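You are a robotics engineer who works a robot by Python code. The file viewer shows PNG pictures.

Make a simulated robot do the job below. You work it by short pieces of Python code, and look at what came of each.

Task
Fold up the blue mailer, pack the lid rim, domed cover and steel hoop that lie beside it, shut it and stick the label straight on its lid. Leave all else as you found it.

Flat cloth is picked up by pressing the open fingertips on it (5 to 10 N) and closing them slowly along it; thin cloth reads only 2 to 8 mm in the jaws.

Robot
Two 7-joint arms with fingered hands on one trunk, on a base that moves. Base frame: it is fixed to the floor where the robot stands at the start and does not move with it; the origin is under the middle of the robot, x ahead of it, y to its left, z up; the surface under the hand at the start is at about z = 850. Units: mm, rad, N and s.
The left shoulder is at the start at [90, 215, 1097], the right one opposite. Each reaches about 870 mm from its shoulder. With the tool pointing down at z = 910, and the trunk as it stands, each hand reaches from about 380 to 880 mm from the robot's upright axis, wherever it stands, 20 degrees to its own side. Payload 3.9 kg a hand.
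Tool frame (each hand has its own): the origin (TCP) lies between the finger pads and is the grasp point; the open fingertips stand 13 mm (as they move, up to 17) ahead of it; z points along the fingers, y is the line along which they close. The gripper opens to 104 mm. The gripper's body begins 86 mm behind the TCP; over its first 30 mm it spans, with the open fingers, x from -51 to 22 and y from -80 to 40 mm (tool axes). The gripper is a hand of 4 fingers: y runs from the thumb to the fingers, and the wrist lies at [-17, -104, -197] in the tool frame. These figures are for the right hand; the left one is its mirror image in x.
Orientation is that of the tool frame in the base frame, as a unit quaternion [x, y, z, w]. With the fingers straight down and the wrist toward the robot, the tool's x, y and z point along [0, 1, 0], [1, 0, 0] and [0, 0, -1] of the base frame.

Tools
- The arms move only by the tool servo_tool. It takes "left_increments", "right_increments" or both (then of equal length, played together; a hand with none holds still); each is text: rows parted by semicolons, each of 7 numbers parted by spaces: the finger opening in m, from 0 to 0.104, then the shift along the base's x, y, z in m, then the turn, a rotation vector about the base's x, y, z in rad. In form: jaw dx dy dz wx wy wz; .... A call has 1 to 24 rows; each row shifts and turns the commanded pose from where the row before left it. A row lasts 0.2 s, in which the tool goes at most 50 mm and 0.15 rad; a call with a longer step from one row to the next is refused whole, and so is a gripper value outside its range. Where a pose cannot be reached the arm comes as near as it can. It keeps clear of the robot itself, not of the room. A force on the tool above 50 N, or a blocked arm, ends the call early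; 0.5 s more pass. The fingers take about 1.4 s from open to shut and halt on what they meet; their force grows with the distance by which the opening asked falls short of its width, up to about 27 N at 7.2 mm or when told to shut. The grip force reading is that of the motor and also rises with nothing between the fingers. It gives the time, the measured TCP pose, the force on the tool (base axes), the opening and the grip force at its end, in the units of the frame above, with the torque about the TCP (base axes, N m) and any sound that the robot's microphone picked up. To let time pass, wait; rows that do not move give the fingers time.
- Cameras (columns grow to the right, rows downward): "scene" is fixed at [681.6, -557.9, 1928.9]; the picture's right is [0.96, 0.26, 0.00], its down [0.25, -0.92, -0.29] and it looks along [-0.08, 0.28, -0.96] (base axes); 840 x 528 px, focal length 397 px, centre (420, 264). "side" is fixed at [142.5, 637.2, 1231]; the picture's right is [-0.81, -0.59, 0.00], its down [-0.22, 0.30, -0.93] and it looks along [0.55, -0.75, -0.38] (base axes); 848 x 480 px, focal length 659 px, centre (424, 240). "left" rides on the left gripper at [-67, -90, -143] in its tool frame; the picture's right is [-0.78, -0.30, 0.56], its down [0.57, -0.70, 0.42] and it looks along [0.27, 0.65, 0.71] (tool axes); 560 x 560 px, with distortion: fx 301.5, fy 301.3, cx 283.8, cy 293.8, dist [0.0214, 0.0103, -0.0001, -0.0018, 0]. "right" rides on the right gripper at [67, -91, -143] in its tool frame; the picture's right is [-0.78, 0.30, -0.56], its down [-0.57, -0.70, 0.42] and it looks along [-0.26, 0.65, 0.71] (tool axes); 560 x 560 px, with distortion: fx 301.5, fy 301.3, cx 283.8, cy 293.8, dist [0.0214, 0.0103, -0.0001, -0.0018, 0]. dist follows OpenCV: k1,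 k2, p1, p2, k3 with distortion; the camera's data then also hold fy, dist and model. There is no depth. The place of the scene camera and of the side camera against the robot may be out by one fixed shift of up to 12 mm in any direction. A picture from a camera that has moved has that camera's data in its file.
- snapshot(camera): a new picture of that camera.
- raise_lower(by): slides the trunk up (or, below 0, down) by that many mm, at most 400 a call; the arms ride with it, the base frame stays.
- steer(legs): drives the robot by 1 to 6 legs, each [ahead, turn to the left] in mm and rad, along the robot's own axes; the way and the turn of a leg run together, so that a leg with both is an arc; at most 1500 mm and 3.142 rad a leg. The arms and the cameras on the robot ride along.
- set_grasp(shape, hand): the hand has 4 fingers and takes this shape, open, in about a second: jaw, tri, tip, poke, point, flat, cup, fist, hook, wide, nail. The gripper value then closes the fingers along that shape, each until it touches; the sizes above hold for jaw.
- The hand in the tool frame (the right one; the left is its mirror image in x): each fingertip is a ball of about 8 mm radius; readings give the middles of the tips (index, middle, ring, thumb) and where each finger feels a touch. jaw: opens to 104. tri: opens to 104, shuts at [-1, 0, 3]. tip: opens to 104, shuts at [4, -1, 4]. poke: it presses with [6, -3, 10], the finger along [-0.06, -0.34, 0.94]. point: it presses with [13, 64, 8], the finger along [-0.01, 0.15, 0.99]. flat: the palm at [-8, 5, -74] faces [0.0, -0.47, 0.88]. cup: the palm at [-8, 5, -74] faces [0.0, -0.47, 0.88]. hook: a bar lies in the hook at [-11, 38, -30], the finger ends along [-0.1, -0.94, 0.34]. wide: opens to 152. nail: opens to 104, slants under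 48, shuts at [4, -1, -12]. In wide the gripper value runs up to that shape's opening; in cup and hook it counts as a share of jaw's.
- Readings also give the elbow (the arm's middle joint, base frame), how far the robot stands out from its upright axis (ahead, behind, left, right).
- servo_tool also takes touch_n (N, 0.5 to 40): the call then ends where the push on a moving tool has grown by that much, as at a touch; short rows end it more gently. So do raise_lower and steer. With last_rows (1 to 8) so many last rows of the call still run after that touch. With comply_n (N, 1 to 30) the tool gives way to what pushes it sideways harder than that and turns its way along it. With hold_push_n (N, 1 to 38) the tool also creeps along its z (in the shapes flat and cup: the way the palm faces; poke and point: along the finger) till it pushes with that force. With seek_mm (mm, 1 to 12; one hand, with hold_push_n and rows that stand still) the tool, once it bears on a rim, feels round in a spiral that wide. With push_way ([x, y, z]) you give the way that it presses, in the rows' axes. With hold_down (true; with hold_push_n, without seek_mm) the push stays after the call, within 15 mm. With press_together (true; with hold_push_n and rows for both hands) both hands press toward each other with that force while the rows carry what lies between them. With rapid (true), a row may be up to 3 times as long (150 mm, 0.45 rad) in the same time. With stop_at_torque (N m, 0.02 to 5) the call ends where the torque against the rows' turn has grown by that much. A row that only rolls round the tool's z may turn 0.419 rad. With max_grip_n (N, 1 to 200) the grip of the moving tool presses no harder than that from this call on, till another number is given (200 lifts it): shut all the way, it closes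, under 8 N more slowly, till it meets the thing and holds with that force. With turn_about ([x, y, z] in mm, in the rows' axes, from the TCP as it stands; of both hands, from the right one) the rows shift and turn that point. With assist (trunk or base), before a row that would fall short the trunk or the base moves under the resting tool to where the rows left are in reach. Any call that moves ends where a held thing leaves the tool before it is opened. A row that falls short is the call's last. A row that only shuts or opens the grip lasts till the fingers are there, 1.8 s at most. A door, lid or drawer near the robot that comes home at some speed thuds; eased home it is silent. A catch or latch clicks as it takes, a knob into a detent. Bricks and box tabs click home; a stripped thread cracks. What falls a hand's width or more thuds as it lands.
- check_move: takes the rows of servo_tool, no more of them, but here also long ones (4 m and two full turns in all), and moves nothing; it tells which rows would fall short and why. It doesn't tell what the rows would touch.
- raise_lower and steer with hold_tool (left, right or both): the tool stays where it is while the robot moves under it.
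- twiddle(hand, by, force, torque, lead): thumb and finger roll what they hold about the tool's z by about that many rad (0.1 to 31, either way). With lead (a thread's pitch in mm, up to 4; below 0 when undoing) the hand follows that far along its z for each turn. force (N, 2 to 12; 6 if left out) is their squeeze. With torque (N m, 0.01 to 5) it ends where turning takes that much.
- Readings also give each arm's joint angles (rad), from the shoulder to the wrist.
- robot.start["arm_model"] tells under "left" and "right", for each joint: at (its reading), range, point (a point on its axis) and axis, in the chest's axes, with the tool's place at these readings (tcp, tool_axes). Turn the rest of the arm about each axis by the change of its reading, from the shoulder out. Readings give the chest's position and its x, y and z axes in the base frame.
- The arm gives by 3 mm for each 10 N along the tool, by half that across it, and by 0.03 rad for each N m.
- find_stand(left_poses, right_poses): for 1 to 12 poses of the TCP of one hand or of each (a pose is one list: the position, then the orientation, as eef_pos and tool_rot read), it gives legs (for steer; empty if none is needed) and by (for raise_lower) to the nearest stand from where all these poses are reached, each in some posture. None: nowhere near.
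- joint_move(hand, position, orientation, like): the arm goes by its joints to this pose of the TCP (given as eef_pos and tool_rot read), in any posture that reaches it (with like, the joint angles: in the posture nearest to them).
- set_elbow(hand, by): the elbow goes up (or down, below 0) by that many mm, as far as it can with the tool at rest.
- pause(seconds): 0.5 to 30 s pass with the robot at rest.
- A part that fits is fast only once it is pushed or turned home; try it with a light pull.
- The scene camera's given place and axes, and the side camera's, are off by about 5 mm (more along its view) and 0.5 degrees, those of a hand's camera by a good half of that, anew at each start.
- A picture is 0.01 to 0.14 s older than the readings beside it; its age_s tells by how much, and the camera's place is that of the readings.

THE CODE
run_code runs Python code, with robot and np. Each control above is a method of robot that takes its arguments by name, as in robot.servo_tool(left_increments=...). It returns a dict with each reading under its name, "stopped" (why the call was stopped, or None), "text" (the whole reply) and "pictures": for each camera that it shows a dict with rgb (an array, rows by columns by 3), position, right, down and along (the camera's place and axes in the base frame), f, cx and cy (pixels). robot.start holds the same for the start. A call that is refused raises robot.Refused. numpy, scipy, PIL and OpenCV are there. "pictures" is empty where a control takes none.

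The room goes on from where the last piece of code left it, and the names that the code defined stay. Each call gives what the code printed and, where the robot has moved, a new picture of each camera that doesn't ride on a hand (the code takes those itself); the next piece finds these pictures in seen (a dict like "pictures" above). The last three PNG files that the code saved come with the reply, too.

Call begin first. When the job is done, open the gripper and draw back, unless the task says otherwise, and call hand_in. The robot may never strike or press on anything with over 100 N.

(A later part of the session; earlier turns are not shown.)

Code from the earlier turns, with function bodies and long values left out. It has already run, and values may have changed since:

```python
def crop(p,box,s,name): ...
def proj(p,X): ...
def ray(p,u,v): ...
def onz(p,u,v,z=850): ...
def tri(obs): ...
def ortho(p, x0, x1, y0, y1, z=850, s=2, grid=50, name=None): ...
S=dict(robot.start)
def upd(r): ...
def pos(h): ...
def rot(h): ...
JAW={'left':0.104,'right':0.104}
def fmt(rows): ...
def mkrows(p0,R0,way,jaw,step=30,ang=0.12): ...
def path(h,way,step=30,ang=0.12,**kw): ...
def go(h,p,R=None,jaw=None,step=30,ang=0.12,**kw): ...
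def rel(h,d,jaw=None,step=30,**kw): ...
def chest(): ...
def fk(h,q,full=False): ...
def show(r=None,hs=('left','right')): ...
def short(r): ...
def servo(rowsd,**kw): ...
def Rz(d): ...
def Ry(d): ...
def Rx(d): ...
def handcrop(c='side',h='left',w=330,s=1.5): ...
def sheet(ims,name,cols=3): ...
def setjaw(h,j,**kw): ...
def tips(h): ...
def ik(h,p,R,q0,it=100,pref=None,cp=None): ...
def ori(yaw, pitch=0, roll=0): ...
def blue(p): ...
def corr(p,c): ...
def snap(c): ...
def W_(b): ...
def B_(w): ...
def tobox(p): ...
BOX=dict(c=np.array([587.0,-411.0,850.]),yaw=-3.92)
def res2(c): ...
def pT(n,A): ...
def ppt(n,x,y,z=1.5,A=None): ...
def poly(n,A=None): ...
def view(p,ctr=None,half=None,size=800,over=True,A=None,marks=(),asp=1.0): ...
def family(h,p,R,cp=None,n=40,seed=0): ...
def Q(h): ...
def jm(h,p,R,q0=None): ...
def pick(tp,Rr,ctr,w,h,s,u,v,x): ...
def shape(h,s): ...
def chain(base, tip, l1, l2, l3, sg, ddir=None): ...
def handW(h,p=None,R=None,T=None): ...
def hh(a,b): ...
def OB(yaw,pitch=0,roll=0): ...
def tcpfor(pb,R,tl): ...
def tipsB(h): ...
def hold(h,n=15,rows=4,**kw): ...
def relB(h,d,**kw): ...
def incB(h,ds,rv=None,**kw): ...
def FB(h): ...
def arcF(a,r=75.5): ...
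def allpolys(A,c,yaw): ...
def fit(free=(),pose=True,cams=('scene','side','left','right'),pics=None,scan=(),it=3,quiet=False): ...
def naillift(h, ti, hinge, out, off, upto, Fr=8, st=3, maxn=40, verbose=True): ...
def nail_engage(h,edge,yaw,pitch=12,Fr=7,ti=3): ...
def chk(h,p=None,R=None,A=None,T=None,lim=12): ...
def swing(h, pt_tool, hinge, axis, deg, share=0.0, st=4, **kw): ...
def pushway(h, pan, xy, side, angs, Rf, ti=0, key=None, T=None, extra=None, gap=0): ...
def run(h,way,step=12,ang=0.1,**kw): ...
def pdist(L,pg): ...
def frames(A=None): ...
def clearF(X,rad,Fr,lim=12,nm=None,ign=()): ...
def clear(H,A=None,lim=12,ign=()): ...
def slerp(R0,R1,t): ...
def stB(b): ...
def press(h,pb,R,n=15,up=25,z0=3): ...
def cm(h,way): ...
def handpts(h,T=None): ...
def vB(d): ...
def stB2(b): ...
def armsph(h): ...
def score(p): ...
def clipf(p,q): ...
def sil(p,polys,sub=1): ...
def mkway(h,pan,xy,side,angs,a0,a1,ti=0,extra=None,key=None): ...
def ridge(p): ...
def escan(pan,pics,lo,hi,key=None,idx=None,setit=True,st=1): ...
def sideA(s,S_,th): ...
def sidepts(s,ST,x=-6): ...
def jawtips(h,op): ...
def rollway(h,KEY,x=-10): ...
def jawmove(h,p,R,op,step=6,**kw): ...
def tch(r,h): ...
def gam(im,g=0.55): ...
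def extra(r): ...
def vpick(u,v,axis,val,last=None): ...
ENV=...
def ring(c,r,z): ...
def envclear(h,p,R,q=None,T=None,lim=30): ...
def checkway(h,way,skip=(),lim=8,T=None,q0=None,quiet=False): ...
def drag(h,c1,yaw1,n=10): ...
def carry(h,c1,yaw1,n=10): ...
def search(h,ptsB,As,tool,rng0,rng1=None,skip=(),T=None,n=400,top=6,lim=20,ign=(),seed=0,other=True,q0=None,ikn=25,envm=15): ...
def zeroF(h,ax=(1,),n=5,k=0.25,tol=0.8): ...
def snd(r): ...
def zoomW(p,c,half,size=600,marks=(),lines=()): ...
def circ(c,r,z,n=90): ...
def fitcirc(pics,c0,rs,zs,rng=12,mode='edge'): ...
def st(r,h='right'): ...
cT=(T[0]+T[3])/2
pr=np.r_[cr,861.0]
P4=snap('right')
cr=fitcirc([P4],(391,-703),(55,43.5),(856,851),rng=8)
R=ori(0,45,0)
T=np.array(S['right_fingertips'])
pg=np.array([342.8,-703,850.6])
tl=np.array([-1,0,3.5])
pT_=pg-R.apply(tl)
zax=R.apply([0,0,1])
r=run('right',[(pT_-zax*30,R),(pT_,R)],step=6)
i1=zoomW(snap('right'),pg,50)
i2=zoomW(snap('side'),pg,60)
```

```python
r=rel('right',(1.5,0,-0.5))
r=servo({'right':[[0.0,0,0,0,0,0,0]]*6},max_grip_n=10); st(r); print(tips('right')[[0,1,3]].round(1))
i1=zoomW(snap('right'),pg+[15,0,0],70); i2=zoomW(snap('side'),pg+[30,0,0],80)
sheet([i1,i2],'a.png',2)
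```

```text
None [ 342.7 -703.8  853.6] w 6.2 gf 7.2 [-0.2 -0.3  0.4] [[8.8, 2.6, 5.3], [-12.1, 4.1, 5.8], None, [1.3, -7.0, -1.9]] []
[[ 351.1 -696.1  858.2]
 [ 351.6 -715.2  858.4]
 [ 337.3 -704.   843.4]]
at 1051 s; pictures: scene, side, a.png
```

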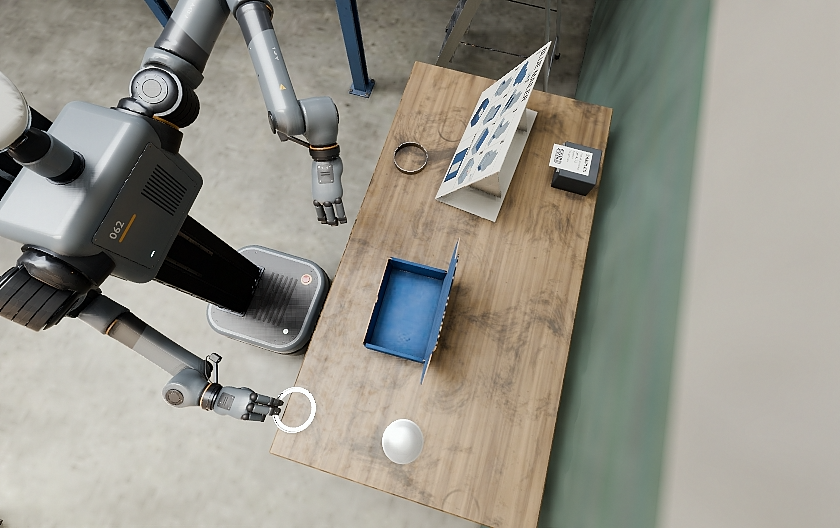

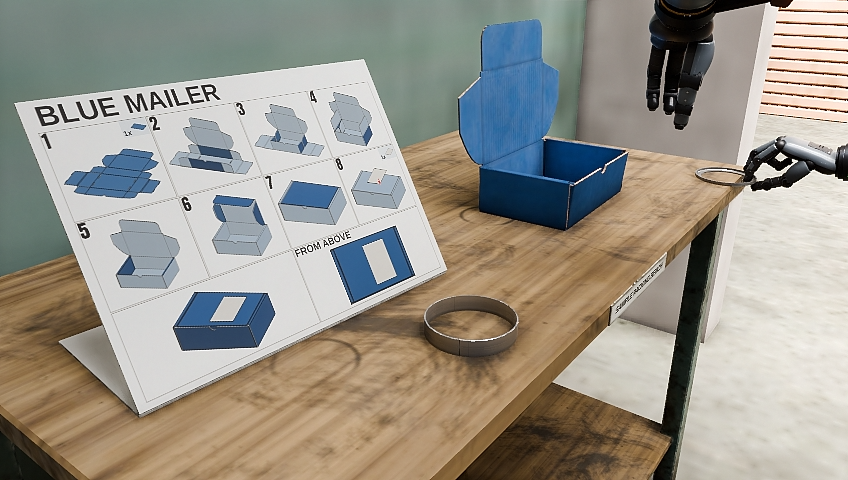

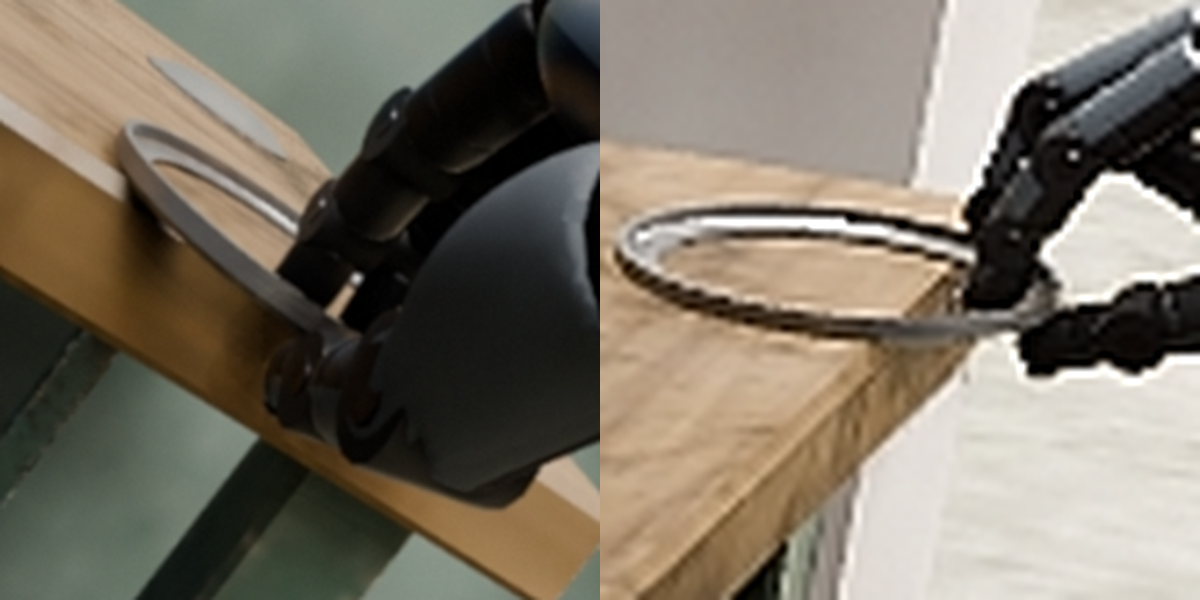

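```python
r=servo({'right':[[0.0,0,0,0,0,0,0]]*3},max_grip_n=10); st(r)
r=rel('right',(8,0,24),step=3); st(r)
i1=zoomW(snap('side'),pos('right')+[40,0,0],90)
if not short(r):
    r=rel('right',(30,0,18),step=5); st(r)
i2=zoomW(snap('side'),pos('right')+[40,0,0],90); i3=zoomW(snap('right'),pos('right')+[15,0,0],70)
sheet([i1,i2,i3],'a.png',2)
```

```text
None [ 342.7 -703.8  853.6] w 6.2 gf 7.0 [0.7 0.6 0.4] [[9.1, 2.6, 4.6], [-12.4, 3.5, 5.9], None, [1.8, -5.9, -2.6]] []
None [ 349.2 -704.4  877.6] w 5.7 gf 6.7 [ 0.   1.  -0.1] [[8.2, 1.3, 2.7], [-11.1, 3.3, 5.3], None, [-0.4, -5.3, -4.6]] []
None [ 381.2 -705.2  897.8] w 5.3 gf 6.8 [0.4 0.4 0.3] [[8.7, 2.2, 4.2], [-11.6, 3.1, 0.8], None, [0.8, -1.5, 0.1]] []
at 1056 s; pictures: scene, side, a.png
```

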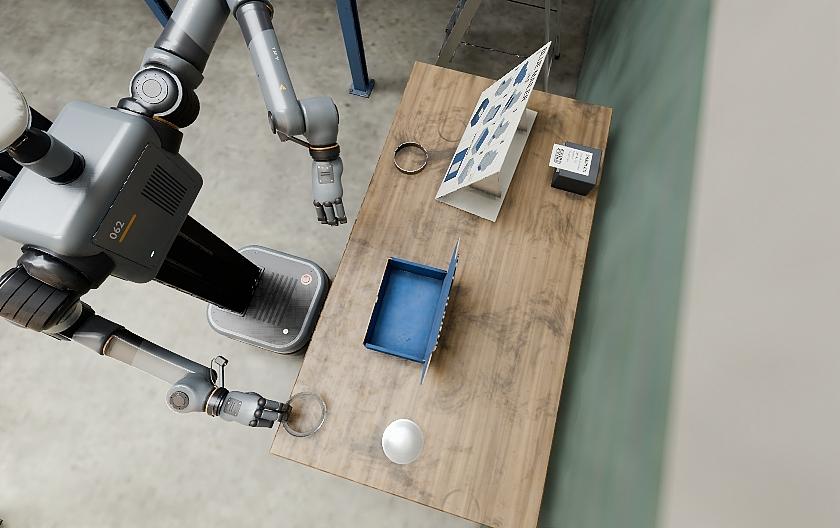

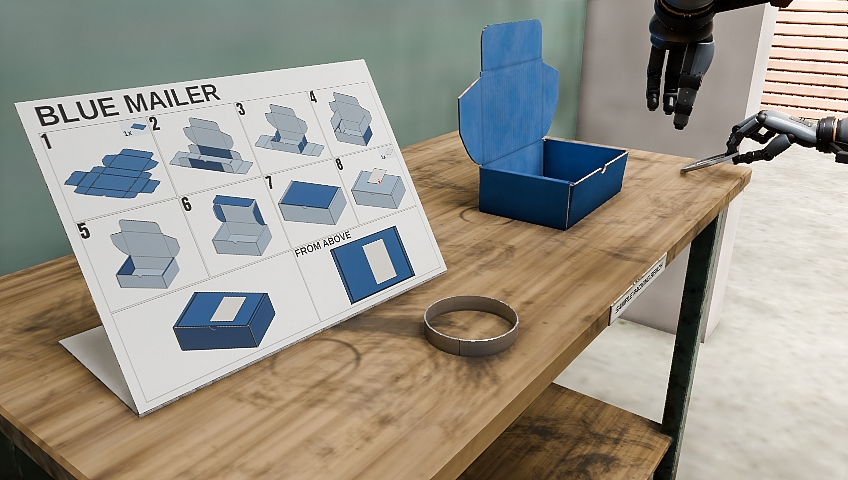

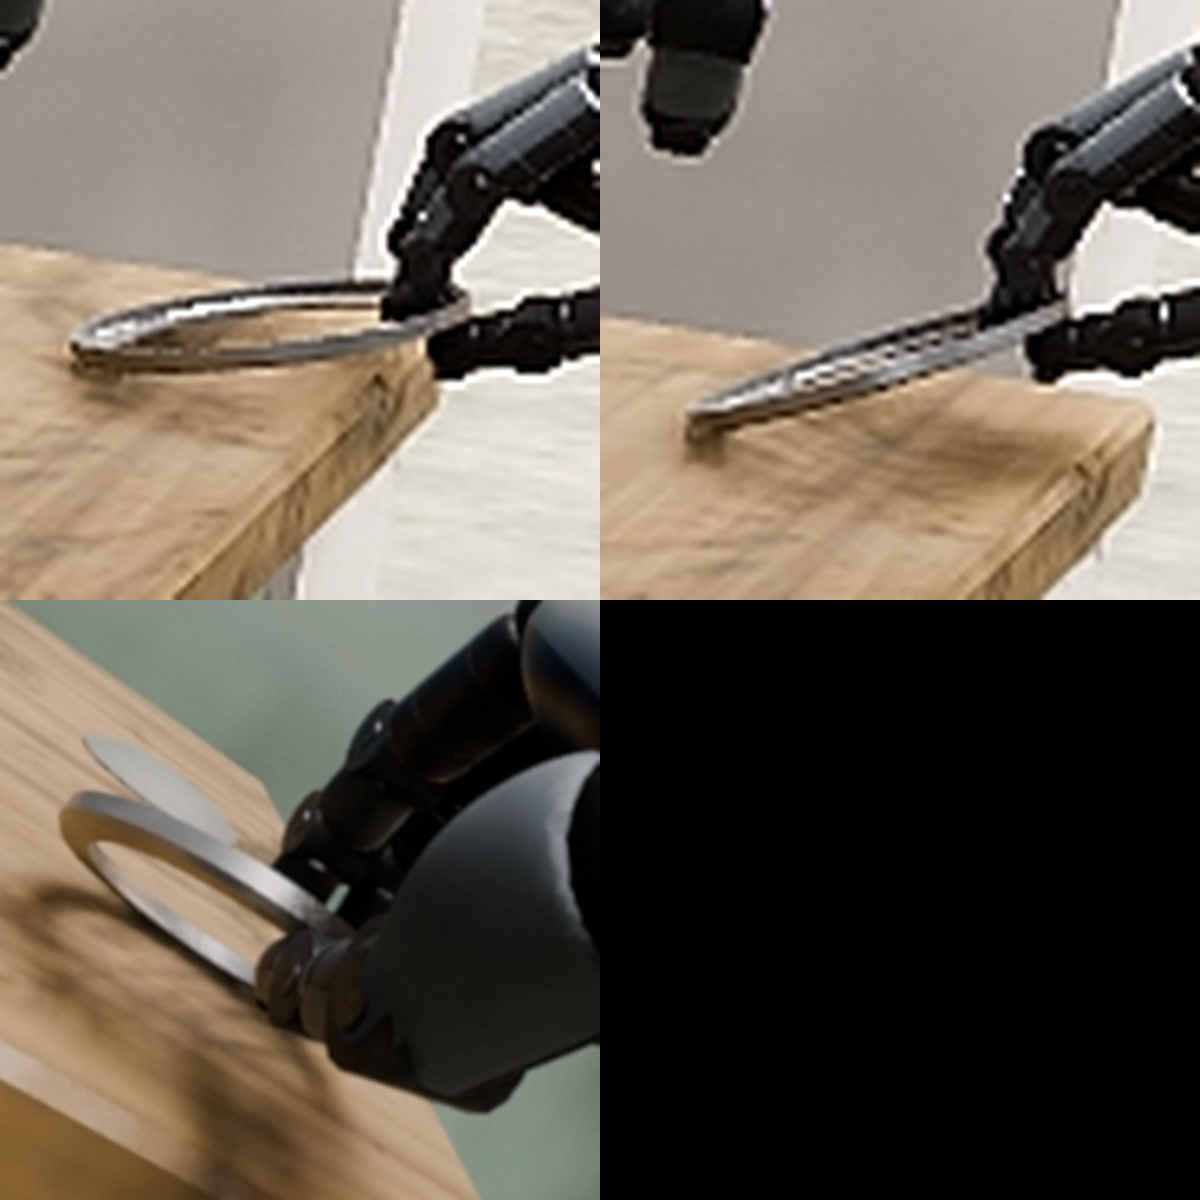

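```python
r=rel('right',(30,0,30),step=5); st(r)
if not short(r):
    r=go('right',np.array([450,-690,985.]),ori(15,35,0),step=6,ang=0.04); st(r)
pics=[snap('side'),snap('scene'),snap('right'),snap('left')]
c=pos('right')+[30,0,-35]
sheet([zoomW(p,c,90) for p in pics[:3]],'a.png',2)
```

```text
None [ 410.5 -704.3  925.9] w 5.3 gf 7.1 [ 0.1 -0.1 -0.8] [[8.8, 5.0, -2.7], [-11.6, 3.7, -2.5], None, [0.2, -1.2, 0.7]] []
None [ 451.3 -690.   984.2] w 3.5 gf 10.0 [ 0.   0.2 -1.1] [[9.3, 5.2, -2.1], [-10.9, 2.6, -0.4], None, [-1.5, -1.2, 1.3]] []
at 1061 s; pictures: scene, side, a.png
```

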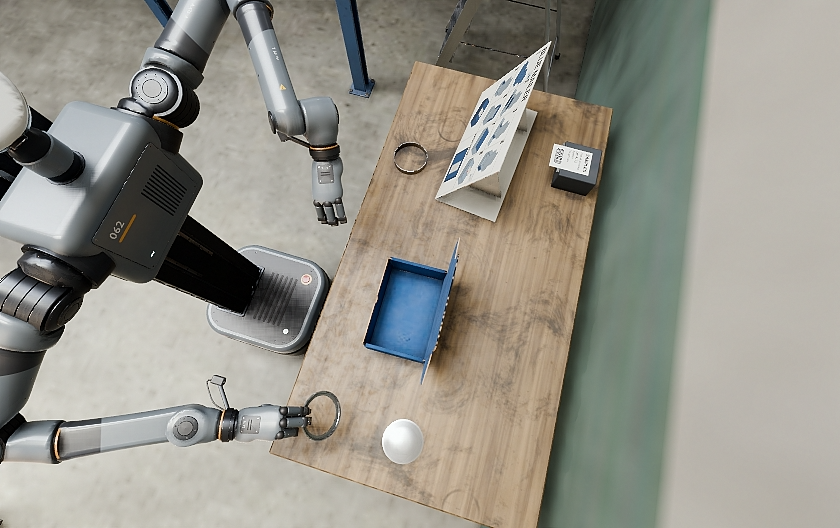

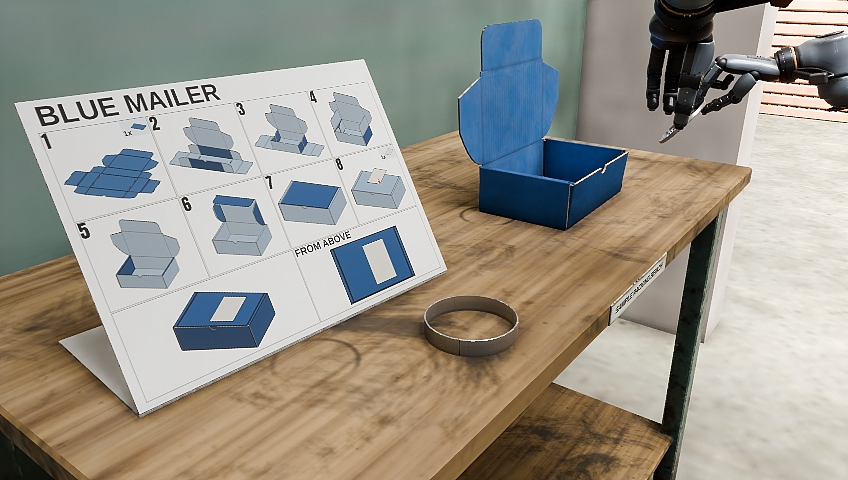

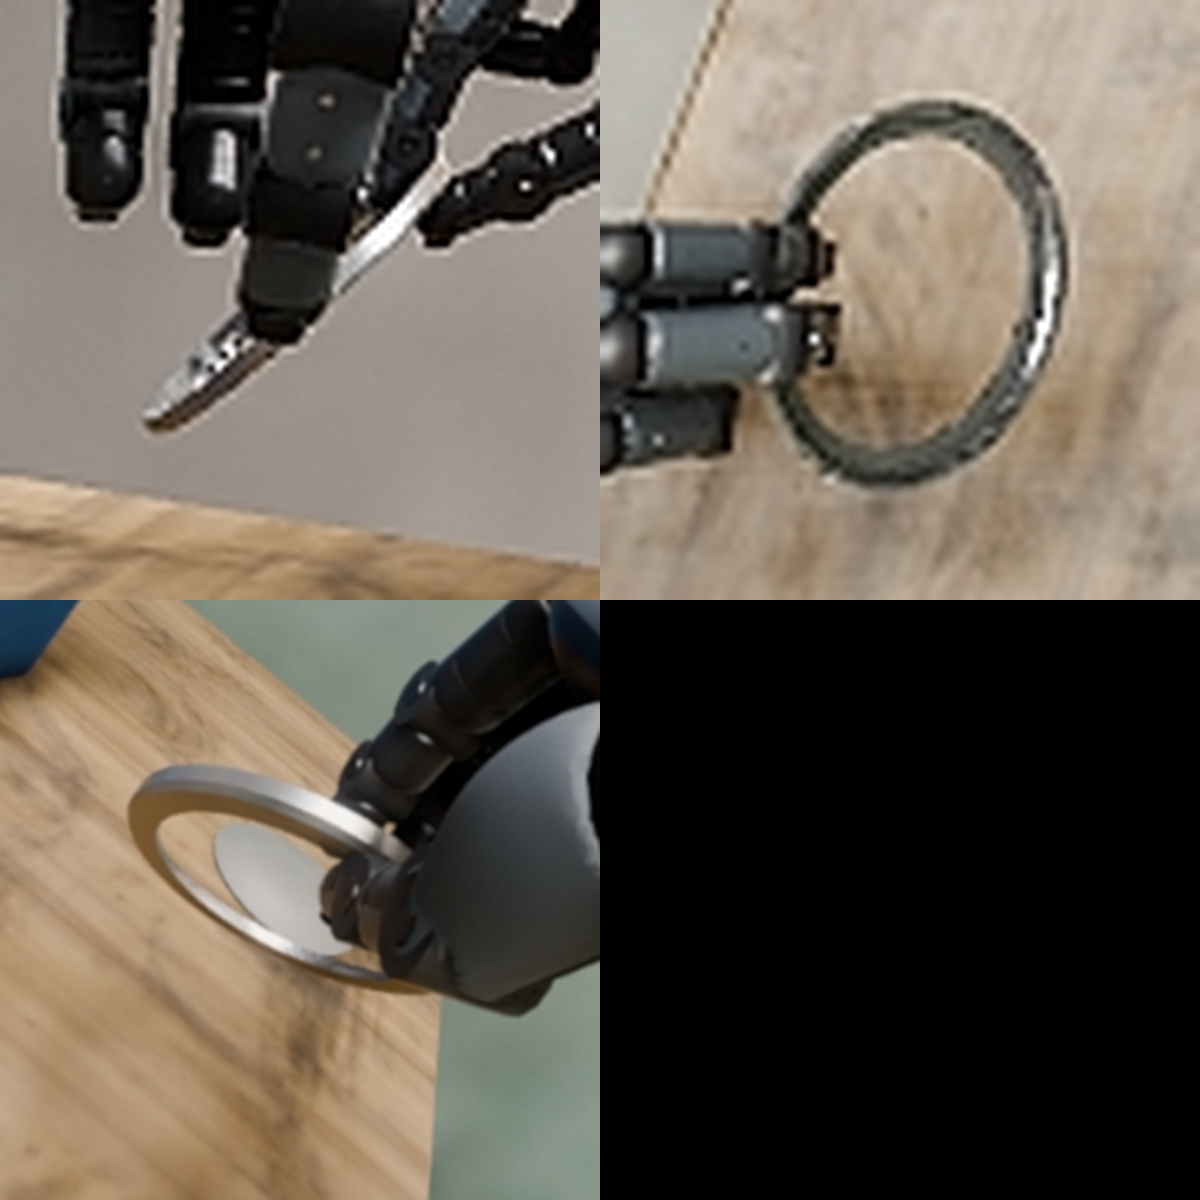

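```python
pics=fit(['F','B','lid'],pose=True)
def ringpts(p,R,rel_deg=11,L0=-8):
    # ring in the tool frame: plane holds tool x, direction rel_deg from tool z toward +y
    d=np.array([0,np.sin(np.radians(rel_deg)),np.cos(np.radians(rel_deg))]); a=np.linspace(0,2*np.pi,40)
    X=d*(L0+55)+55*(np.outer(np.cos(a),d)+np.outer(np.sin(a),[1,0,0])); return p+R.apply(X)
yw=80
wayI=[(np.array([520,-620,1040.]),OB(50,33,0)),(W_((-12,-60,190)),OB(yw,30,0)),(W_((-8,-5,170)),OB(yw,28,0)),(W_((-8,0,95)),OB(yw,28,0))]
wayD=[(W_((-9,-6,80)),OB(yw,27,0)),(W_((-11,-18,65)),OB(yw,25,0)),(W_((-13,-29,48)),OB(yw,21,0)),(W_((-14,-35,35)),OB(yw,16,0))]
for w in wayI+wayD:
    checkway('right',[w],lim=25); X=B_(ringpts(*w)); print('   ring',X.min(0).round(),X.max(0).round())
cm('right',wayI+wayD)
```

```text
box [ 603.6 -383.7] 1.41 {'F': 88, 'B': 86, 'lid': 1}
hands (350, 'f2', 'f0', 0) near {} ik margin 0.79 err 0.0
   ring [-117. -255.  117.] [ -20. -163.  196.]
hands (229, 'f2', 'f0', 0) near {} ik margin 1.01 err 0.0
   ring [-61. -66. 113.] [ 48.   7. 196.]
hands (196, 'f2', 'f0', 0) near {} ik margin 0.98 err 0.0
   ring [-57. -11.  91.] [ 52.  59. 176.]
hands (207, 'f2', 'f0', 0) near {} ik margin 0.81 err 0.0
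   ring [-57.  -6.  16.] [ 52.  64. 101.]
hands (212, 'f2', 'f0', 0) near {} ik margin 0.78 err 0.0
   ring [-58. -12.  -0.] [51. 57. 86.]
hands (221, 'f2', 'f0', 0) near {} ik margin 0.76 err 0.0
   ring [-61. -24. -18.] [48. 42. 71.]
hands (229, 'f2', 'f0', 0) near {} ik margin 0.74 err 0.0
   ring [-63. -35. -39.] [46. 26. 55.]
hands (233, 'f2', 'f0', 0) near {'floor': (19.3, 't3', 0), 'table': (22.3, 't3', 0)} ik margin 0.72 err 0.0
   ring [-65. -40. -56.] [44. 12. 42.]
every row is in reach
right fingertips at the last pose, as now bent (base frame): [[583.0, -410.0, 883.0], [601.0, -413.0, 884.0], [615.0, -445.0, 945.0], [589.0, -426.0, 881.0]]
at 1061 s; pictures: scene, side
```

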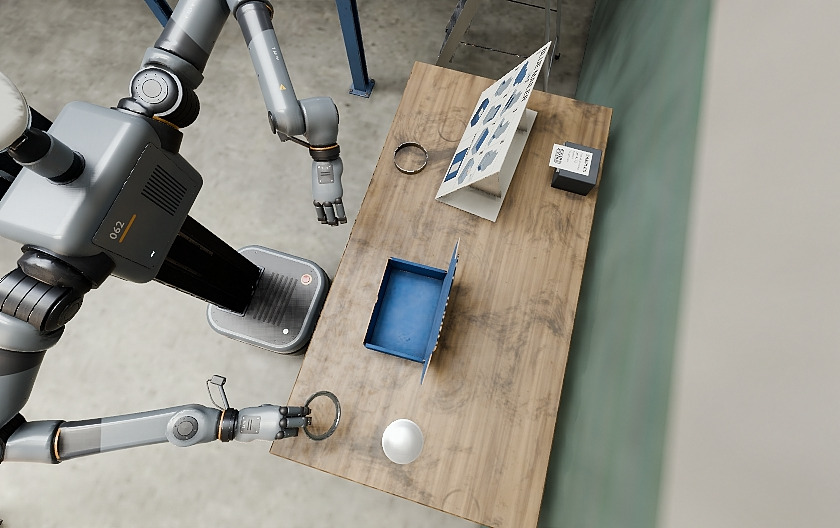

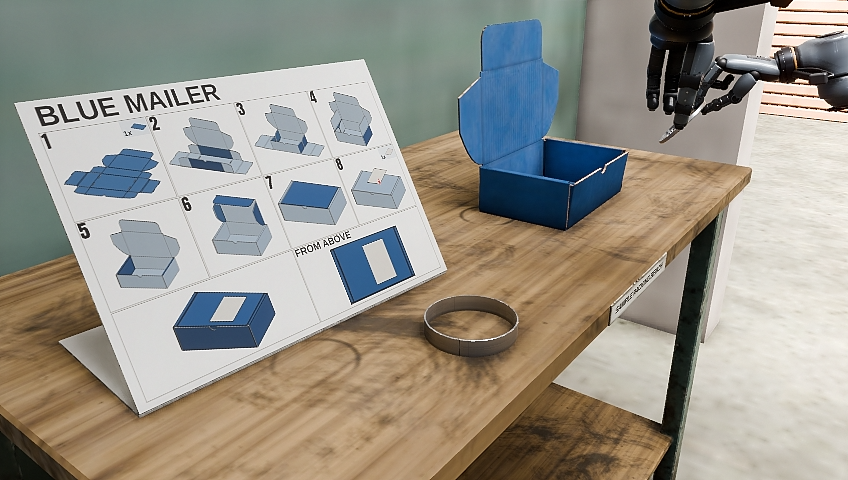

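```python
for pi in (25,30,35,40):
    print(pi,end=' '); checkway('right',[(W_((-12,-38,26)),OB(80,pi,0))],lim=25)
wayI=[(np.array([520,-620,1040.]),OB(50,35,0)),(W_((-12,-60,190)),OB(yw,36,0)),(W_((-6,-15,160)),OB(yw,38,0)),(W_((-6,-15,92)),OB(yw,38,0))]
checkway('right',wayI,lim=25)
r=run('right',wayI,step=14,ang=0.06); st(r)
pics=[snap('side'),snap('scene'),snap('right')]
sheet([view(p,(0,10,50),120,size=600,over=False) for p in pics],'a.png',2)
```

```text
25 hands (247, 'f2', 'f0', 0) near {'floor': (9.3, 't3', 0), 'eFR': (18.1, 'th', 0), 'SR': (19.1, 'th', 0), 'bR': (13.2, 'th', 0), 'IR': (12.8, 'th', 0), 'table': (12.3, 't3', 0)} ik margin 0.61 err 0.0
30 hands (252, 'f2', 'f0', 0) near {'floor': (8.7, 't3', 0), 'eFR': (10.8, 'th', 0), 'SR': (11.4, 'th', 0), 'bR': (5.7, 'th', 0), 'IR': (5.5, 'th', 0), 'table': (11.7, 't3', 0)} ik margin 0.55 err 0.0
35 hands (257, 'f2', 'f0', 0) near {'floor': (8.2, 't3', 0), 'eFR': (3.4, 'th', 0), 'eBR': (23.8, 'th', 0), 'SR': (3.3, 'th', 0), 'bR': (-2.0, 'th', 0), 'IR': (-2.1, 'th', 0), 'table': (11.2, 't3', 0)} ik margin 0.48 err 0.0
40 hands (263, 'f2', 'f0', 0) near {'floor': (7.8, 't3', 0), 'eFR': (-4.2, 'th', 0), 'eBR': (18.9, 'palm', 0), 'SR': (-4.8, 'th', 0), 'bR': (-9.5, 'th', 0), 'IR': (-9.8, 'th', 0), 'table': (10.8, 't3', 0)} ik margin 0.37 err 0.0
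hands (209, 'f2', 'f0', 2) near {} ik margin 0.71 err 0.0
None [ 595.7 -398.7  942.7] w 2.1 gf 9.7 [-1.   0.  -0.6] [[8.1, 4.6, -1.3], [-11.6, 1.7, 0.7], None, [0.1, -2.7, 1.4]] []
at 1069 s; pictures: scene, side, a.png
```

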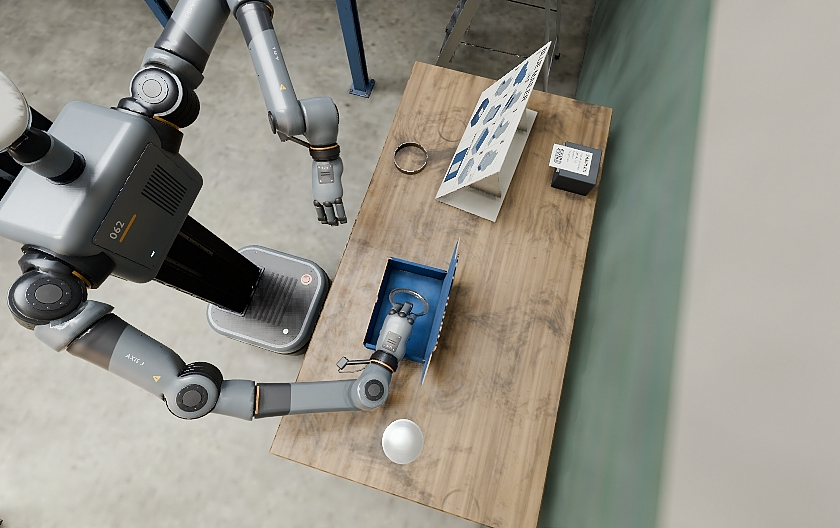

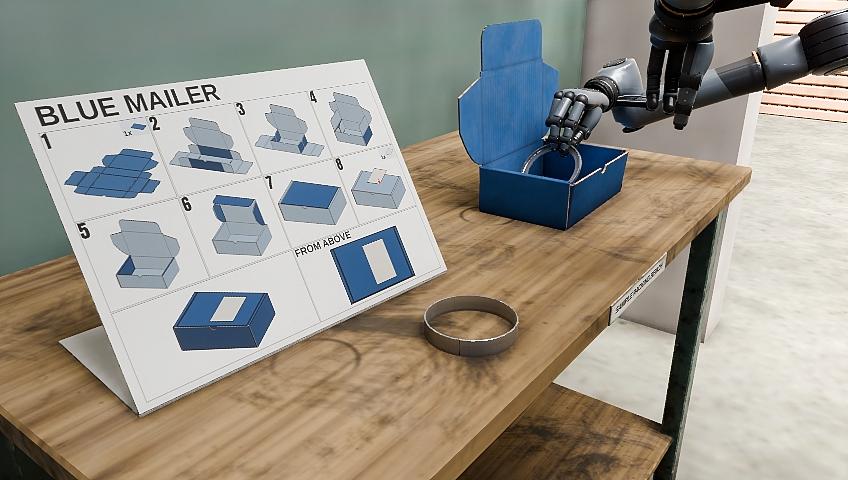

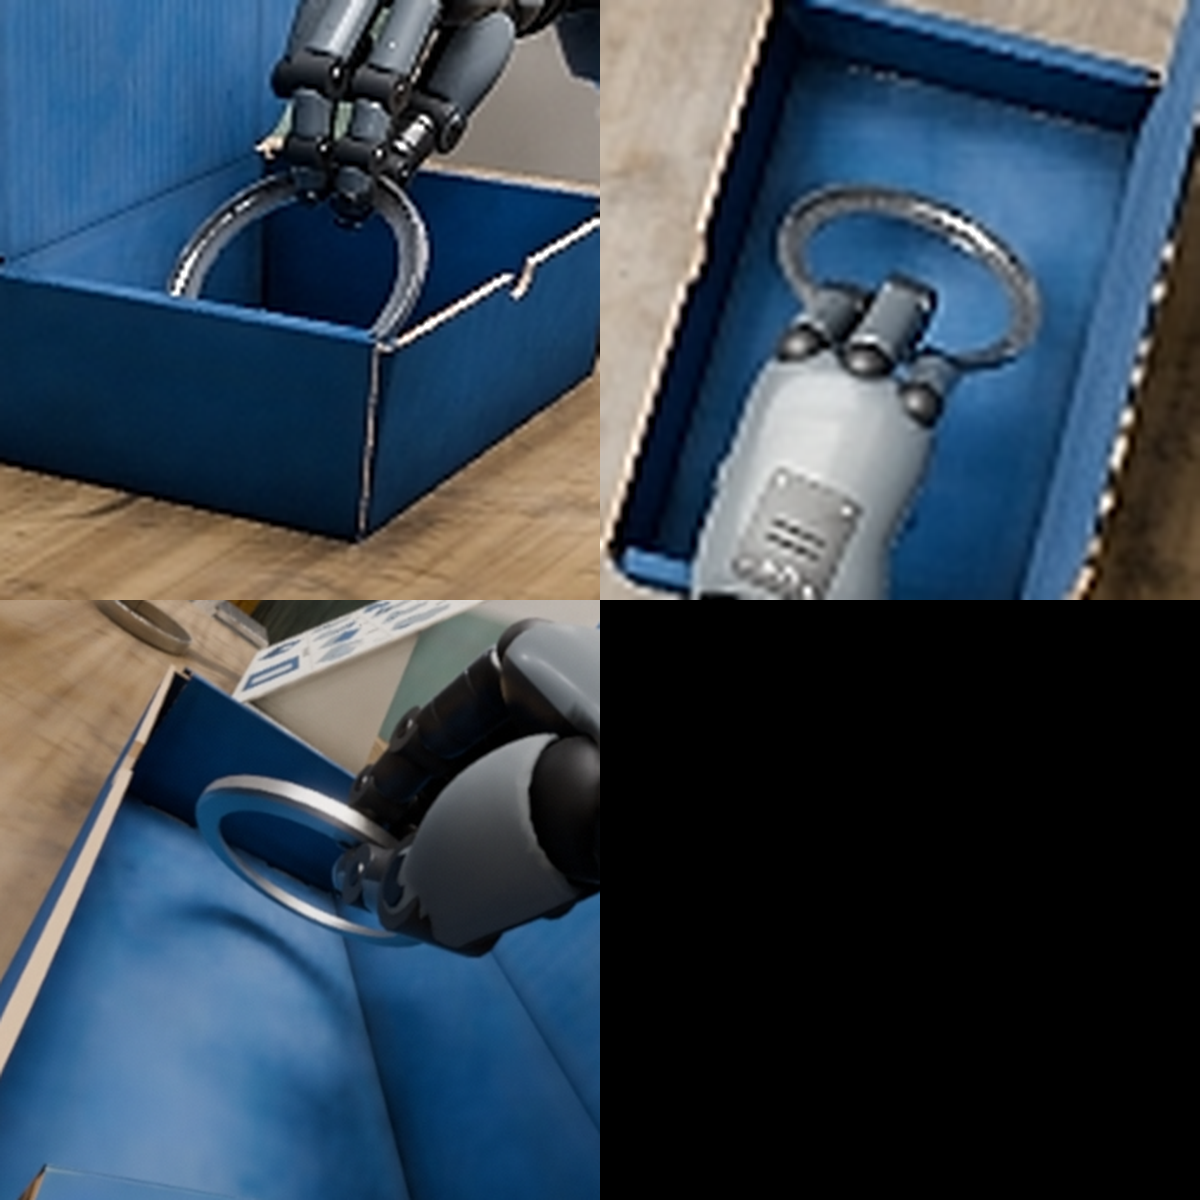

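```python
wayD=[(W_((-6,-16,72)),OB(yw,38,0)),(W_((-7,-26,58)),OB(yw,35,0)),(W_((-9,-33,44)),OB(yw,31,0)),(W_((-10,-37,32)),OB(yw,27,0)),(W_((-10,-38,24)),OB(yw,24,0))]
ims=[]
for w in wayD:
    r=run('right',[w],step=4,ang=0.03); st(r); ims.append(view('right',(0,0,30),110,size=400,over=False))
    if short(r) or np.linalg.norm(FB('right'))>6: break
ims.append(view('scene',(0,0,30),120,size=400,over=False))
sheet(ims,'a.png',3)
```

```text
None [ 598.4 -399.4  922.9] w 1.8 gf 9.6 [0.2 0.3 0.2] [[8.1, 3.0, 1.2], [-11.4, 1.0, 1.7], None, [-1.2, -2.1, 0.9]] []
None [ 596.8 -409.5  907.4] w 2.7 gf 7.2 [ 0.1 -0.1 -0.8] [[8.8, 1.2, 3.0], [-10.9, 0.1, 3.7], None, [-0.1, -4.1, -3.2]] []
None [ 595.8 -416.5  893.7] w 3.1 gf 6.9 [-0.4  0.  -0.5] [[9.0, 4.2, 2.2], [-11.1, 0.7, 3.2], None, [0.6, -6.1, -5.9]] []
None [ 592.7 -420.7  880.9] w 0.0 gf 4.4 [-1.1 -0.5 -0.8] None []
None [ 594.9 -423.2  874.4] w 0.0 gf 6.9 [-0.5  0.6 -0.4] None []
at 1075 s; pictures: scene, side, a.png
```

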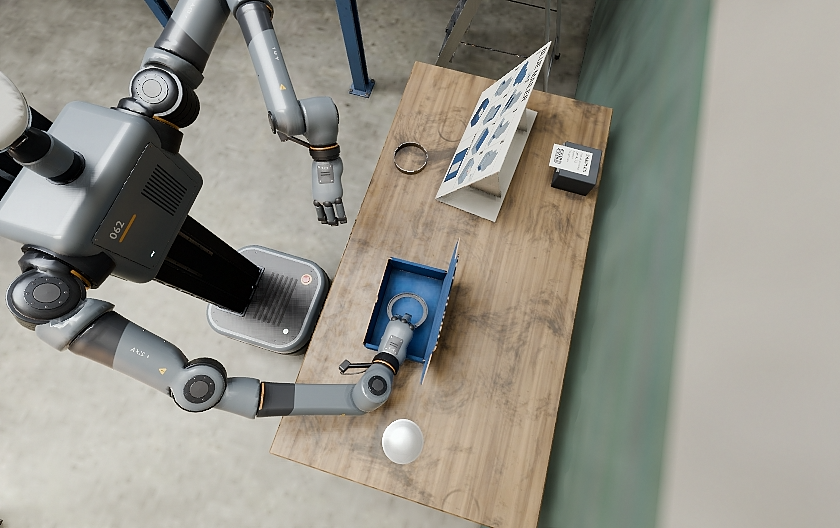

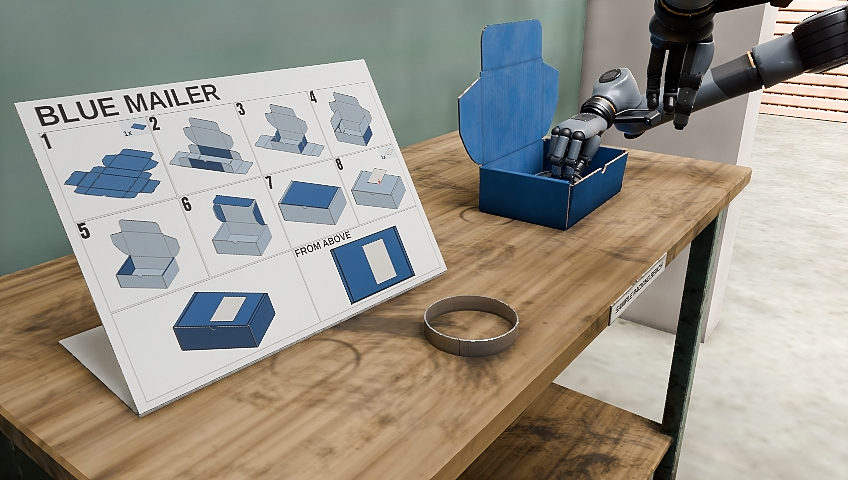

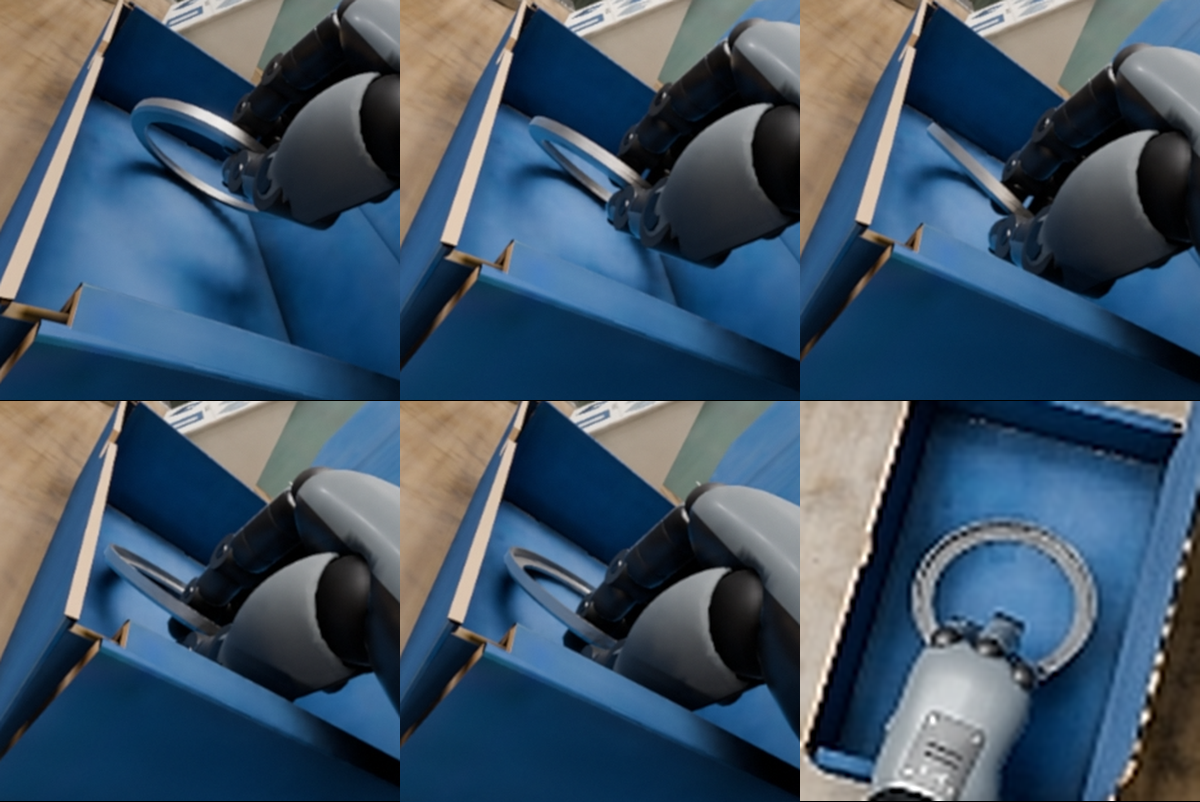

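```python
r=go('right',W_((-9,-39,21)),OB(yw,10,0),step=3,ang=0.04); st(r)
rows=[[j,0,0,0,0,0,0] for j in (0.008,0.016,0.024,0.032,0.040)]
r=servo({'right':rows},max_grip_n=200); st(r)
ims=[view('right',(0,0,30),110,size=600,over=False),view('scene',(0,0,30),120,size=600,over=False)]
sheet(ims,'a.png',2)
```

```text
None [ 597.3 -422.   869.6] w 0.0 gf 4.8 [ 0.4  0.1 -0.1] [[10.7, 5.0, -11.4], None, None, None] []
None [ 597.5 -421.9  869.8] w 39.2 gf 0.1 [0.  0.8 0.3] [None, None, None, [4.0, -32.4, 12.3]] []
at 1081 s; pictures: scene, side, a.png
```

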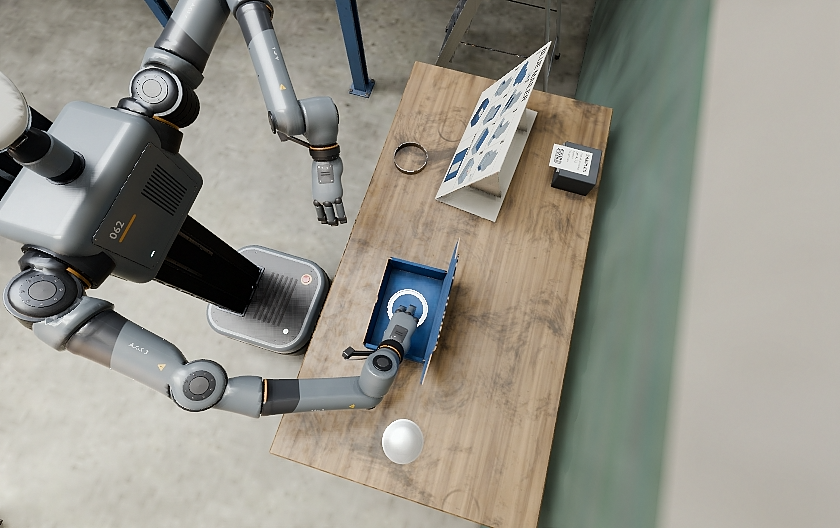

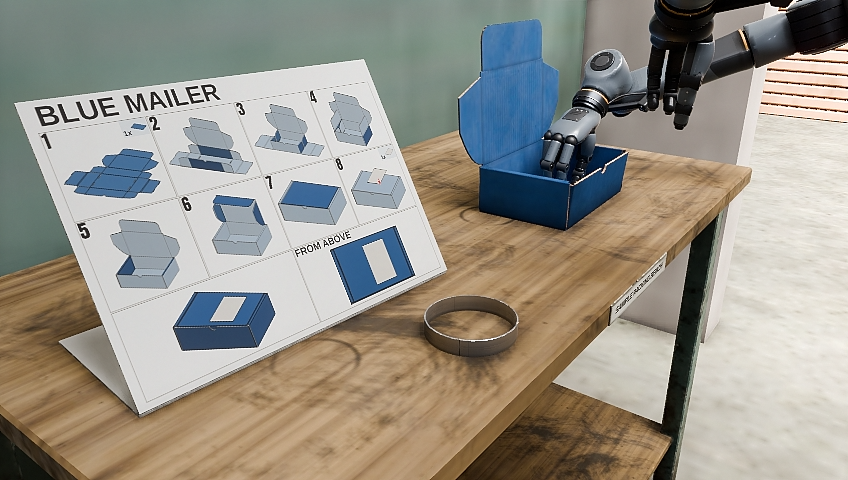

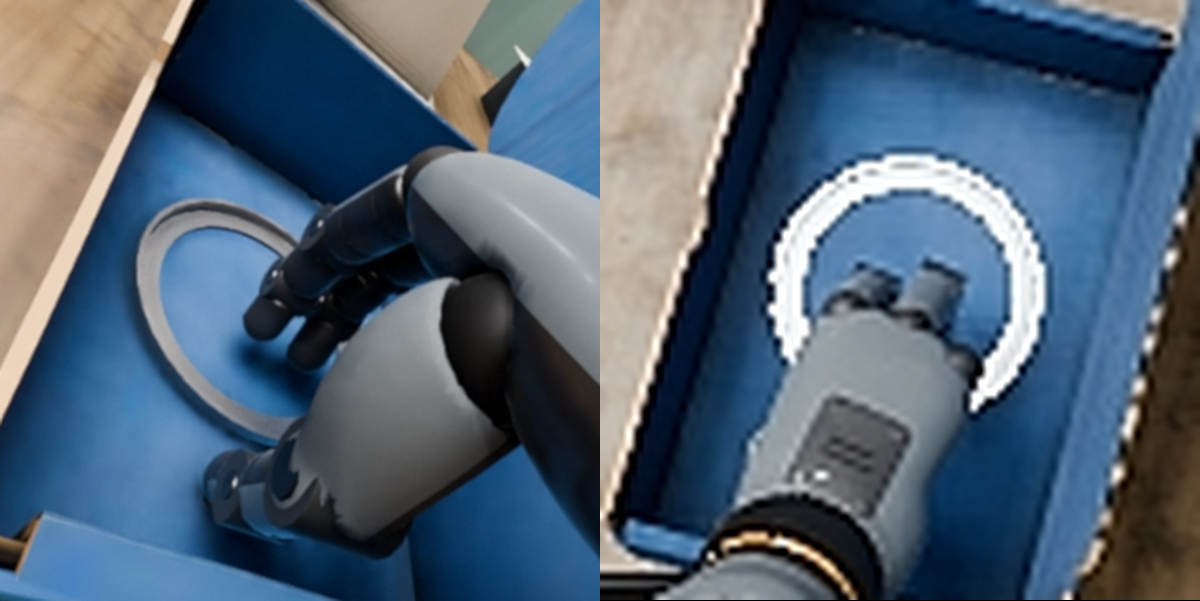

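```python
r=rel('right',(0,0,15),step=5); r=go('right',W_((-15,-60,150)),OB(75,10,0),step=20)
pics=fit([],pose=True)
cR=fitcirc([pics[0],pics[3]],BOX['c'][:2]+[2,8],(55,43.5),(859,854),rng=10); print('rim in box',B_(np.r_[cR,853]))
i1=zoomW(pics[3],(*cR,855),90,lines=[circ(cR,55,859.5),circ(cR,43.5,854)])
del ENV['rim']
way=[(np.array([560,-600,1000.]),ori(40,8,0)),(np.array([640,-700,930.]),ori(-3,4,0))]
checkway('right',way,lim=25); r=run('right',way,step=22)
shape('right','jaw'); r=setjaw('right',0.04)
P4=snap('right'); cd=fitcirc([P4],(682,-702),(52.5,),(850.7,),rng=8); print(cd, S['right_elbow'])
sheet([i1,zoomW(P4,(*cd,855),90,lines=[circ(cd,52.5,850.7)])],'a.png',2)
```

```text
box [ 603.6 -384.1] 1.13 {}
rim in box [-3.55239544 10.07189092  3.        ]
hands (327, 'f0', 'cam', 0) near {} ik margin 0.63 err 0.0
[ 681.25 -701.25] [246.6, -771.0, 1326.2]
at 1091 s; pictures: scene, side, a.png
```

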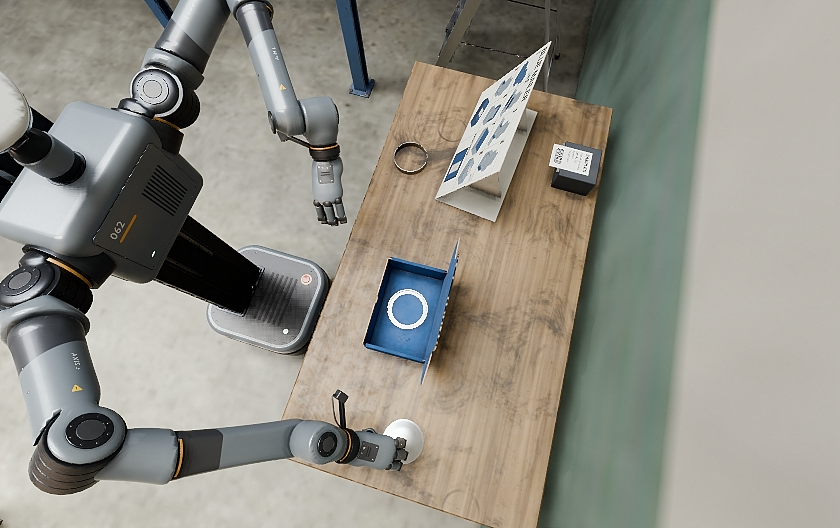

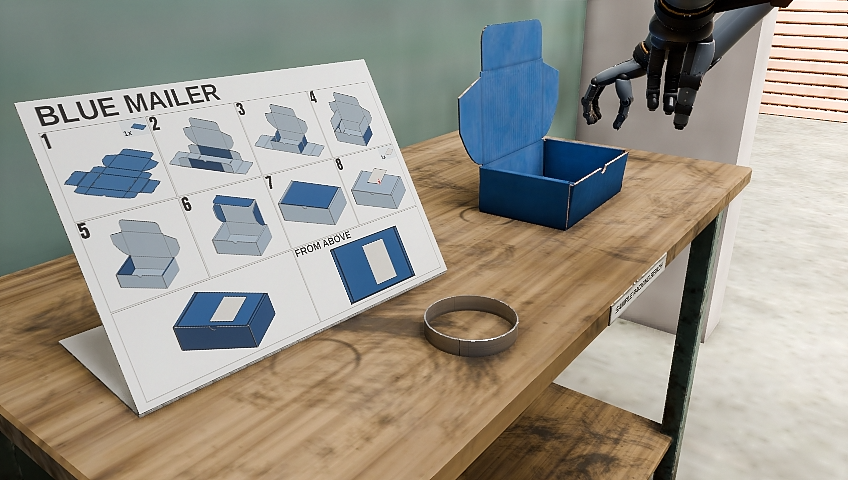

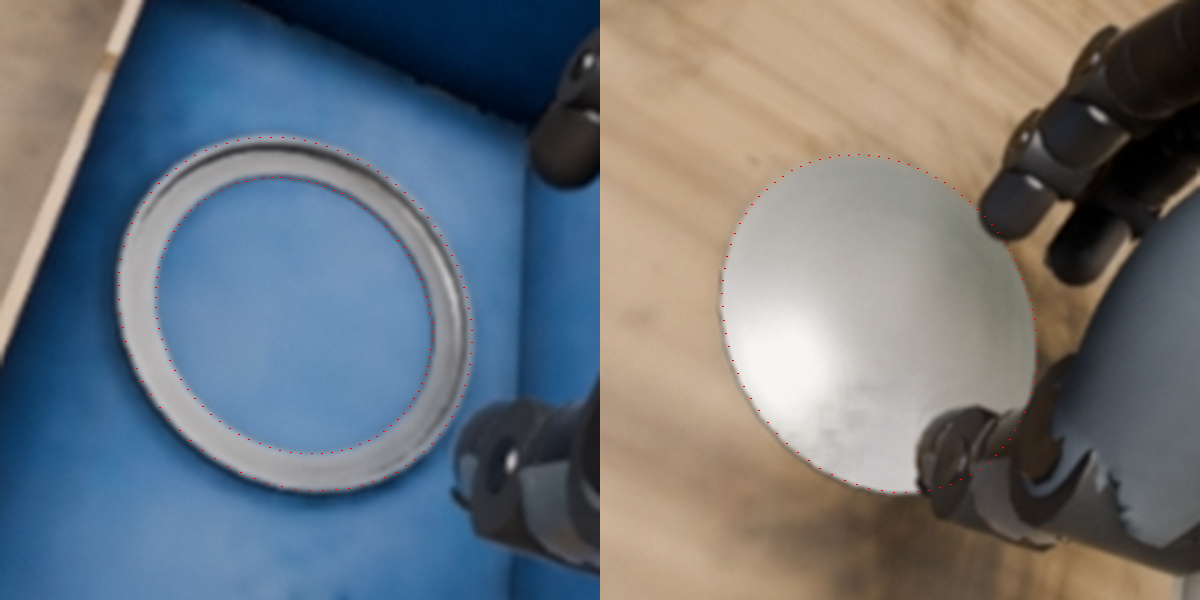

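```python
R=ori(-2,2,0); T=np.array(S['right_fingertips']); tl=T[:2].mean(0)
pf=np.r_[cd+[6,0],876.]
r=run('right',[(pf+[0,0,25]-R.apply(tl),R),(pf-R.apply(tl),R)],step=12); st(r)
r=rel('right',(0,0,-14),step=1.2,touch_n=2); st(r)
r=servo({'right':[[JAW['right'],0,0,0,0,0,0]]*4},hold_push_n=4,push_way=[0,0,-1]); st(r); print(tips('right').round(1))
for k in range(6):
    d=min(70,cd[0]-402)
    if d<2: break
    n=int(np.ceil(d/5)); r=servo({'right':[[JAW['right'],-d/n/1000,0,0,0,0,0]]*n},hold_push_n=4,push_way=[0,0,-1]); st(r)
    P4=snap('right'); cd=fitcirc([P4],cd+[-d+2,0],(52.5,),(850.7,),rng=8); print(cd,tips('right')[0].round(1),S['right_elbow'])
    if short(r) or abs(tips('right')[0][0]-cd[0])>18: break
ortho(P4,320,500,-800,-600,s=4,grid=20,name='a.png')
```

```text
None [ 659.5 -700.1  879. ] w 39.9 gf 0.1 [-0.3  0.5 -0.3] None []
stopped in row 8 (right hand): the force on the tool changed by as much as was asked; the commanded pose now lies on the row's line, as far along as the tool got [ 661.  -700.8  871.3] w 39.6 gf 0.1 [-0.9  0.3  0.5] [[7.0, 29.9, 12.9], [-7.4, 25.8, 12.7], None, None] []
None [ 660.9 -700.7  871.1] w 39.8 gf 0.0 [-0.3 -0.4  3.1] [[7.2, 29.7, 12.5], None, None, None] []
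[[ 688.8 -692.6  868.1]
 [ 688.3 -712.   868.2]
 [ 687.2 -733.4  871.1]
 [ 631.8 -699.2  866.6]]
None [ 592.5 -699.5  872.5] w 39.3 gf 0.0 [ 1.3 -0.1  4.6] [[5.0, 29.2, 11.7], None, None, None] []
[ 620.25 -702.  ] [ 621.4 -692.4  869.6] [215.3, -815.8, 1270.1]
None [ 520.8 -701.3  872.2] w 39.9 gf 0.1 [ 1.  -0.3  3.4] [[5.0, 28.5, 12.4], None, None, None] []
[ 548.75 -702.25] [ 548.9 -693.1  869.7] [164.0, -848.5, 1276.1]
None [ 450.1 -700.2  872.8] w 39.5 gf 0.0 [1.1 0.2 3.6] [[5.3, 28.5, 12.0], None, None, None] []
[ 478.75 -700.75] [ 478.2 -692.   870.2] [114.8, -875.4, 1281.7]
None [ 380.2 -701.2  870.8] w 39.1 gf 0.0 [ 0.9 -0.6  2.4] [None, [-6.8, 26.3, 13.2], None, None] []
[ 403.5  -698.75] [ 407.8 -694.   868. ] [68.0, -881.2, 1294.7]
at 1109 s; pictures: scene, side, a.png
```

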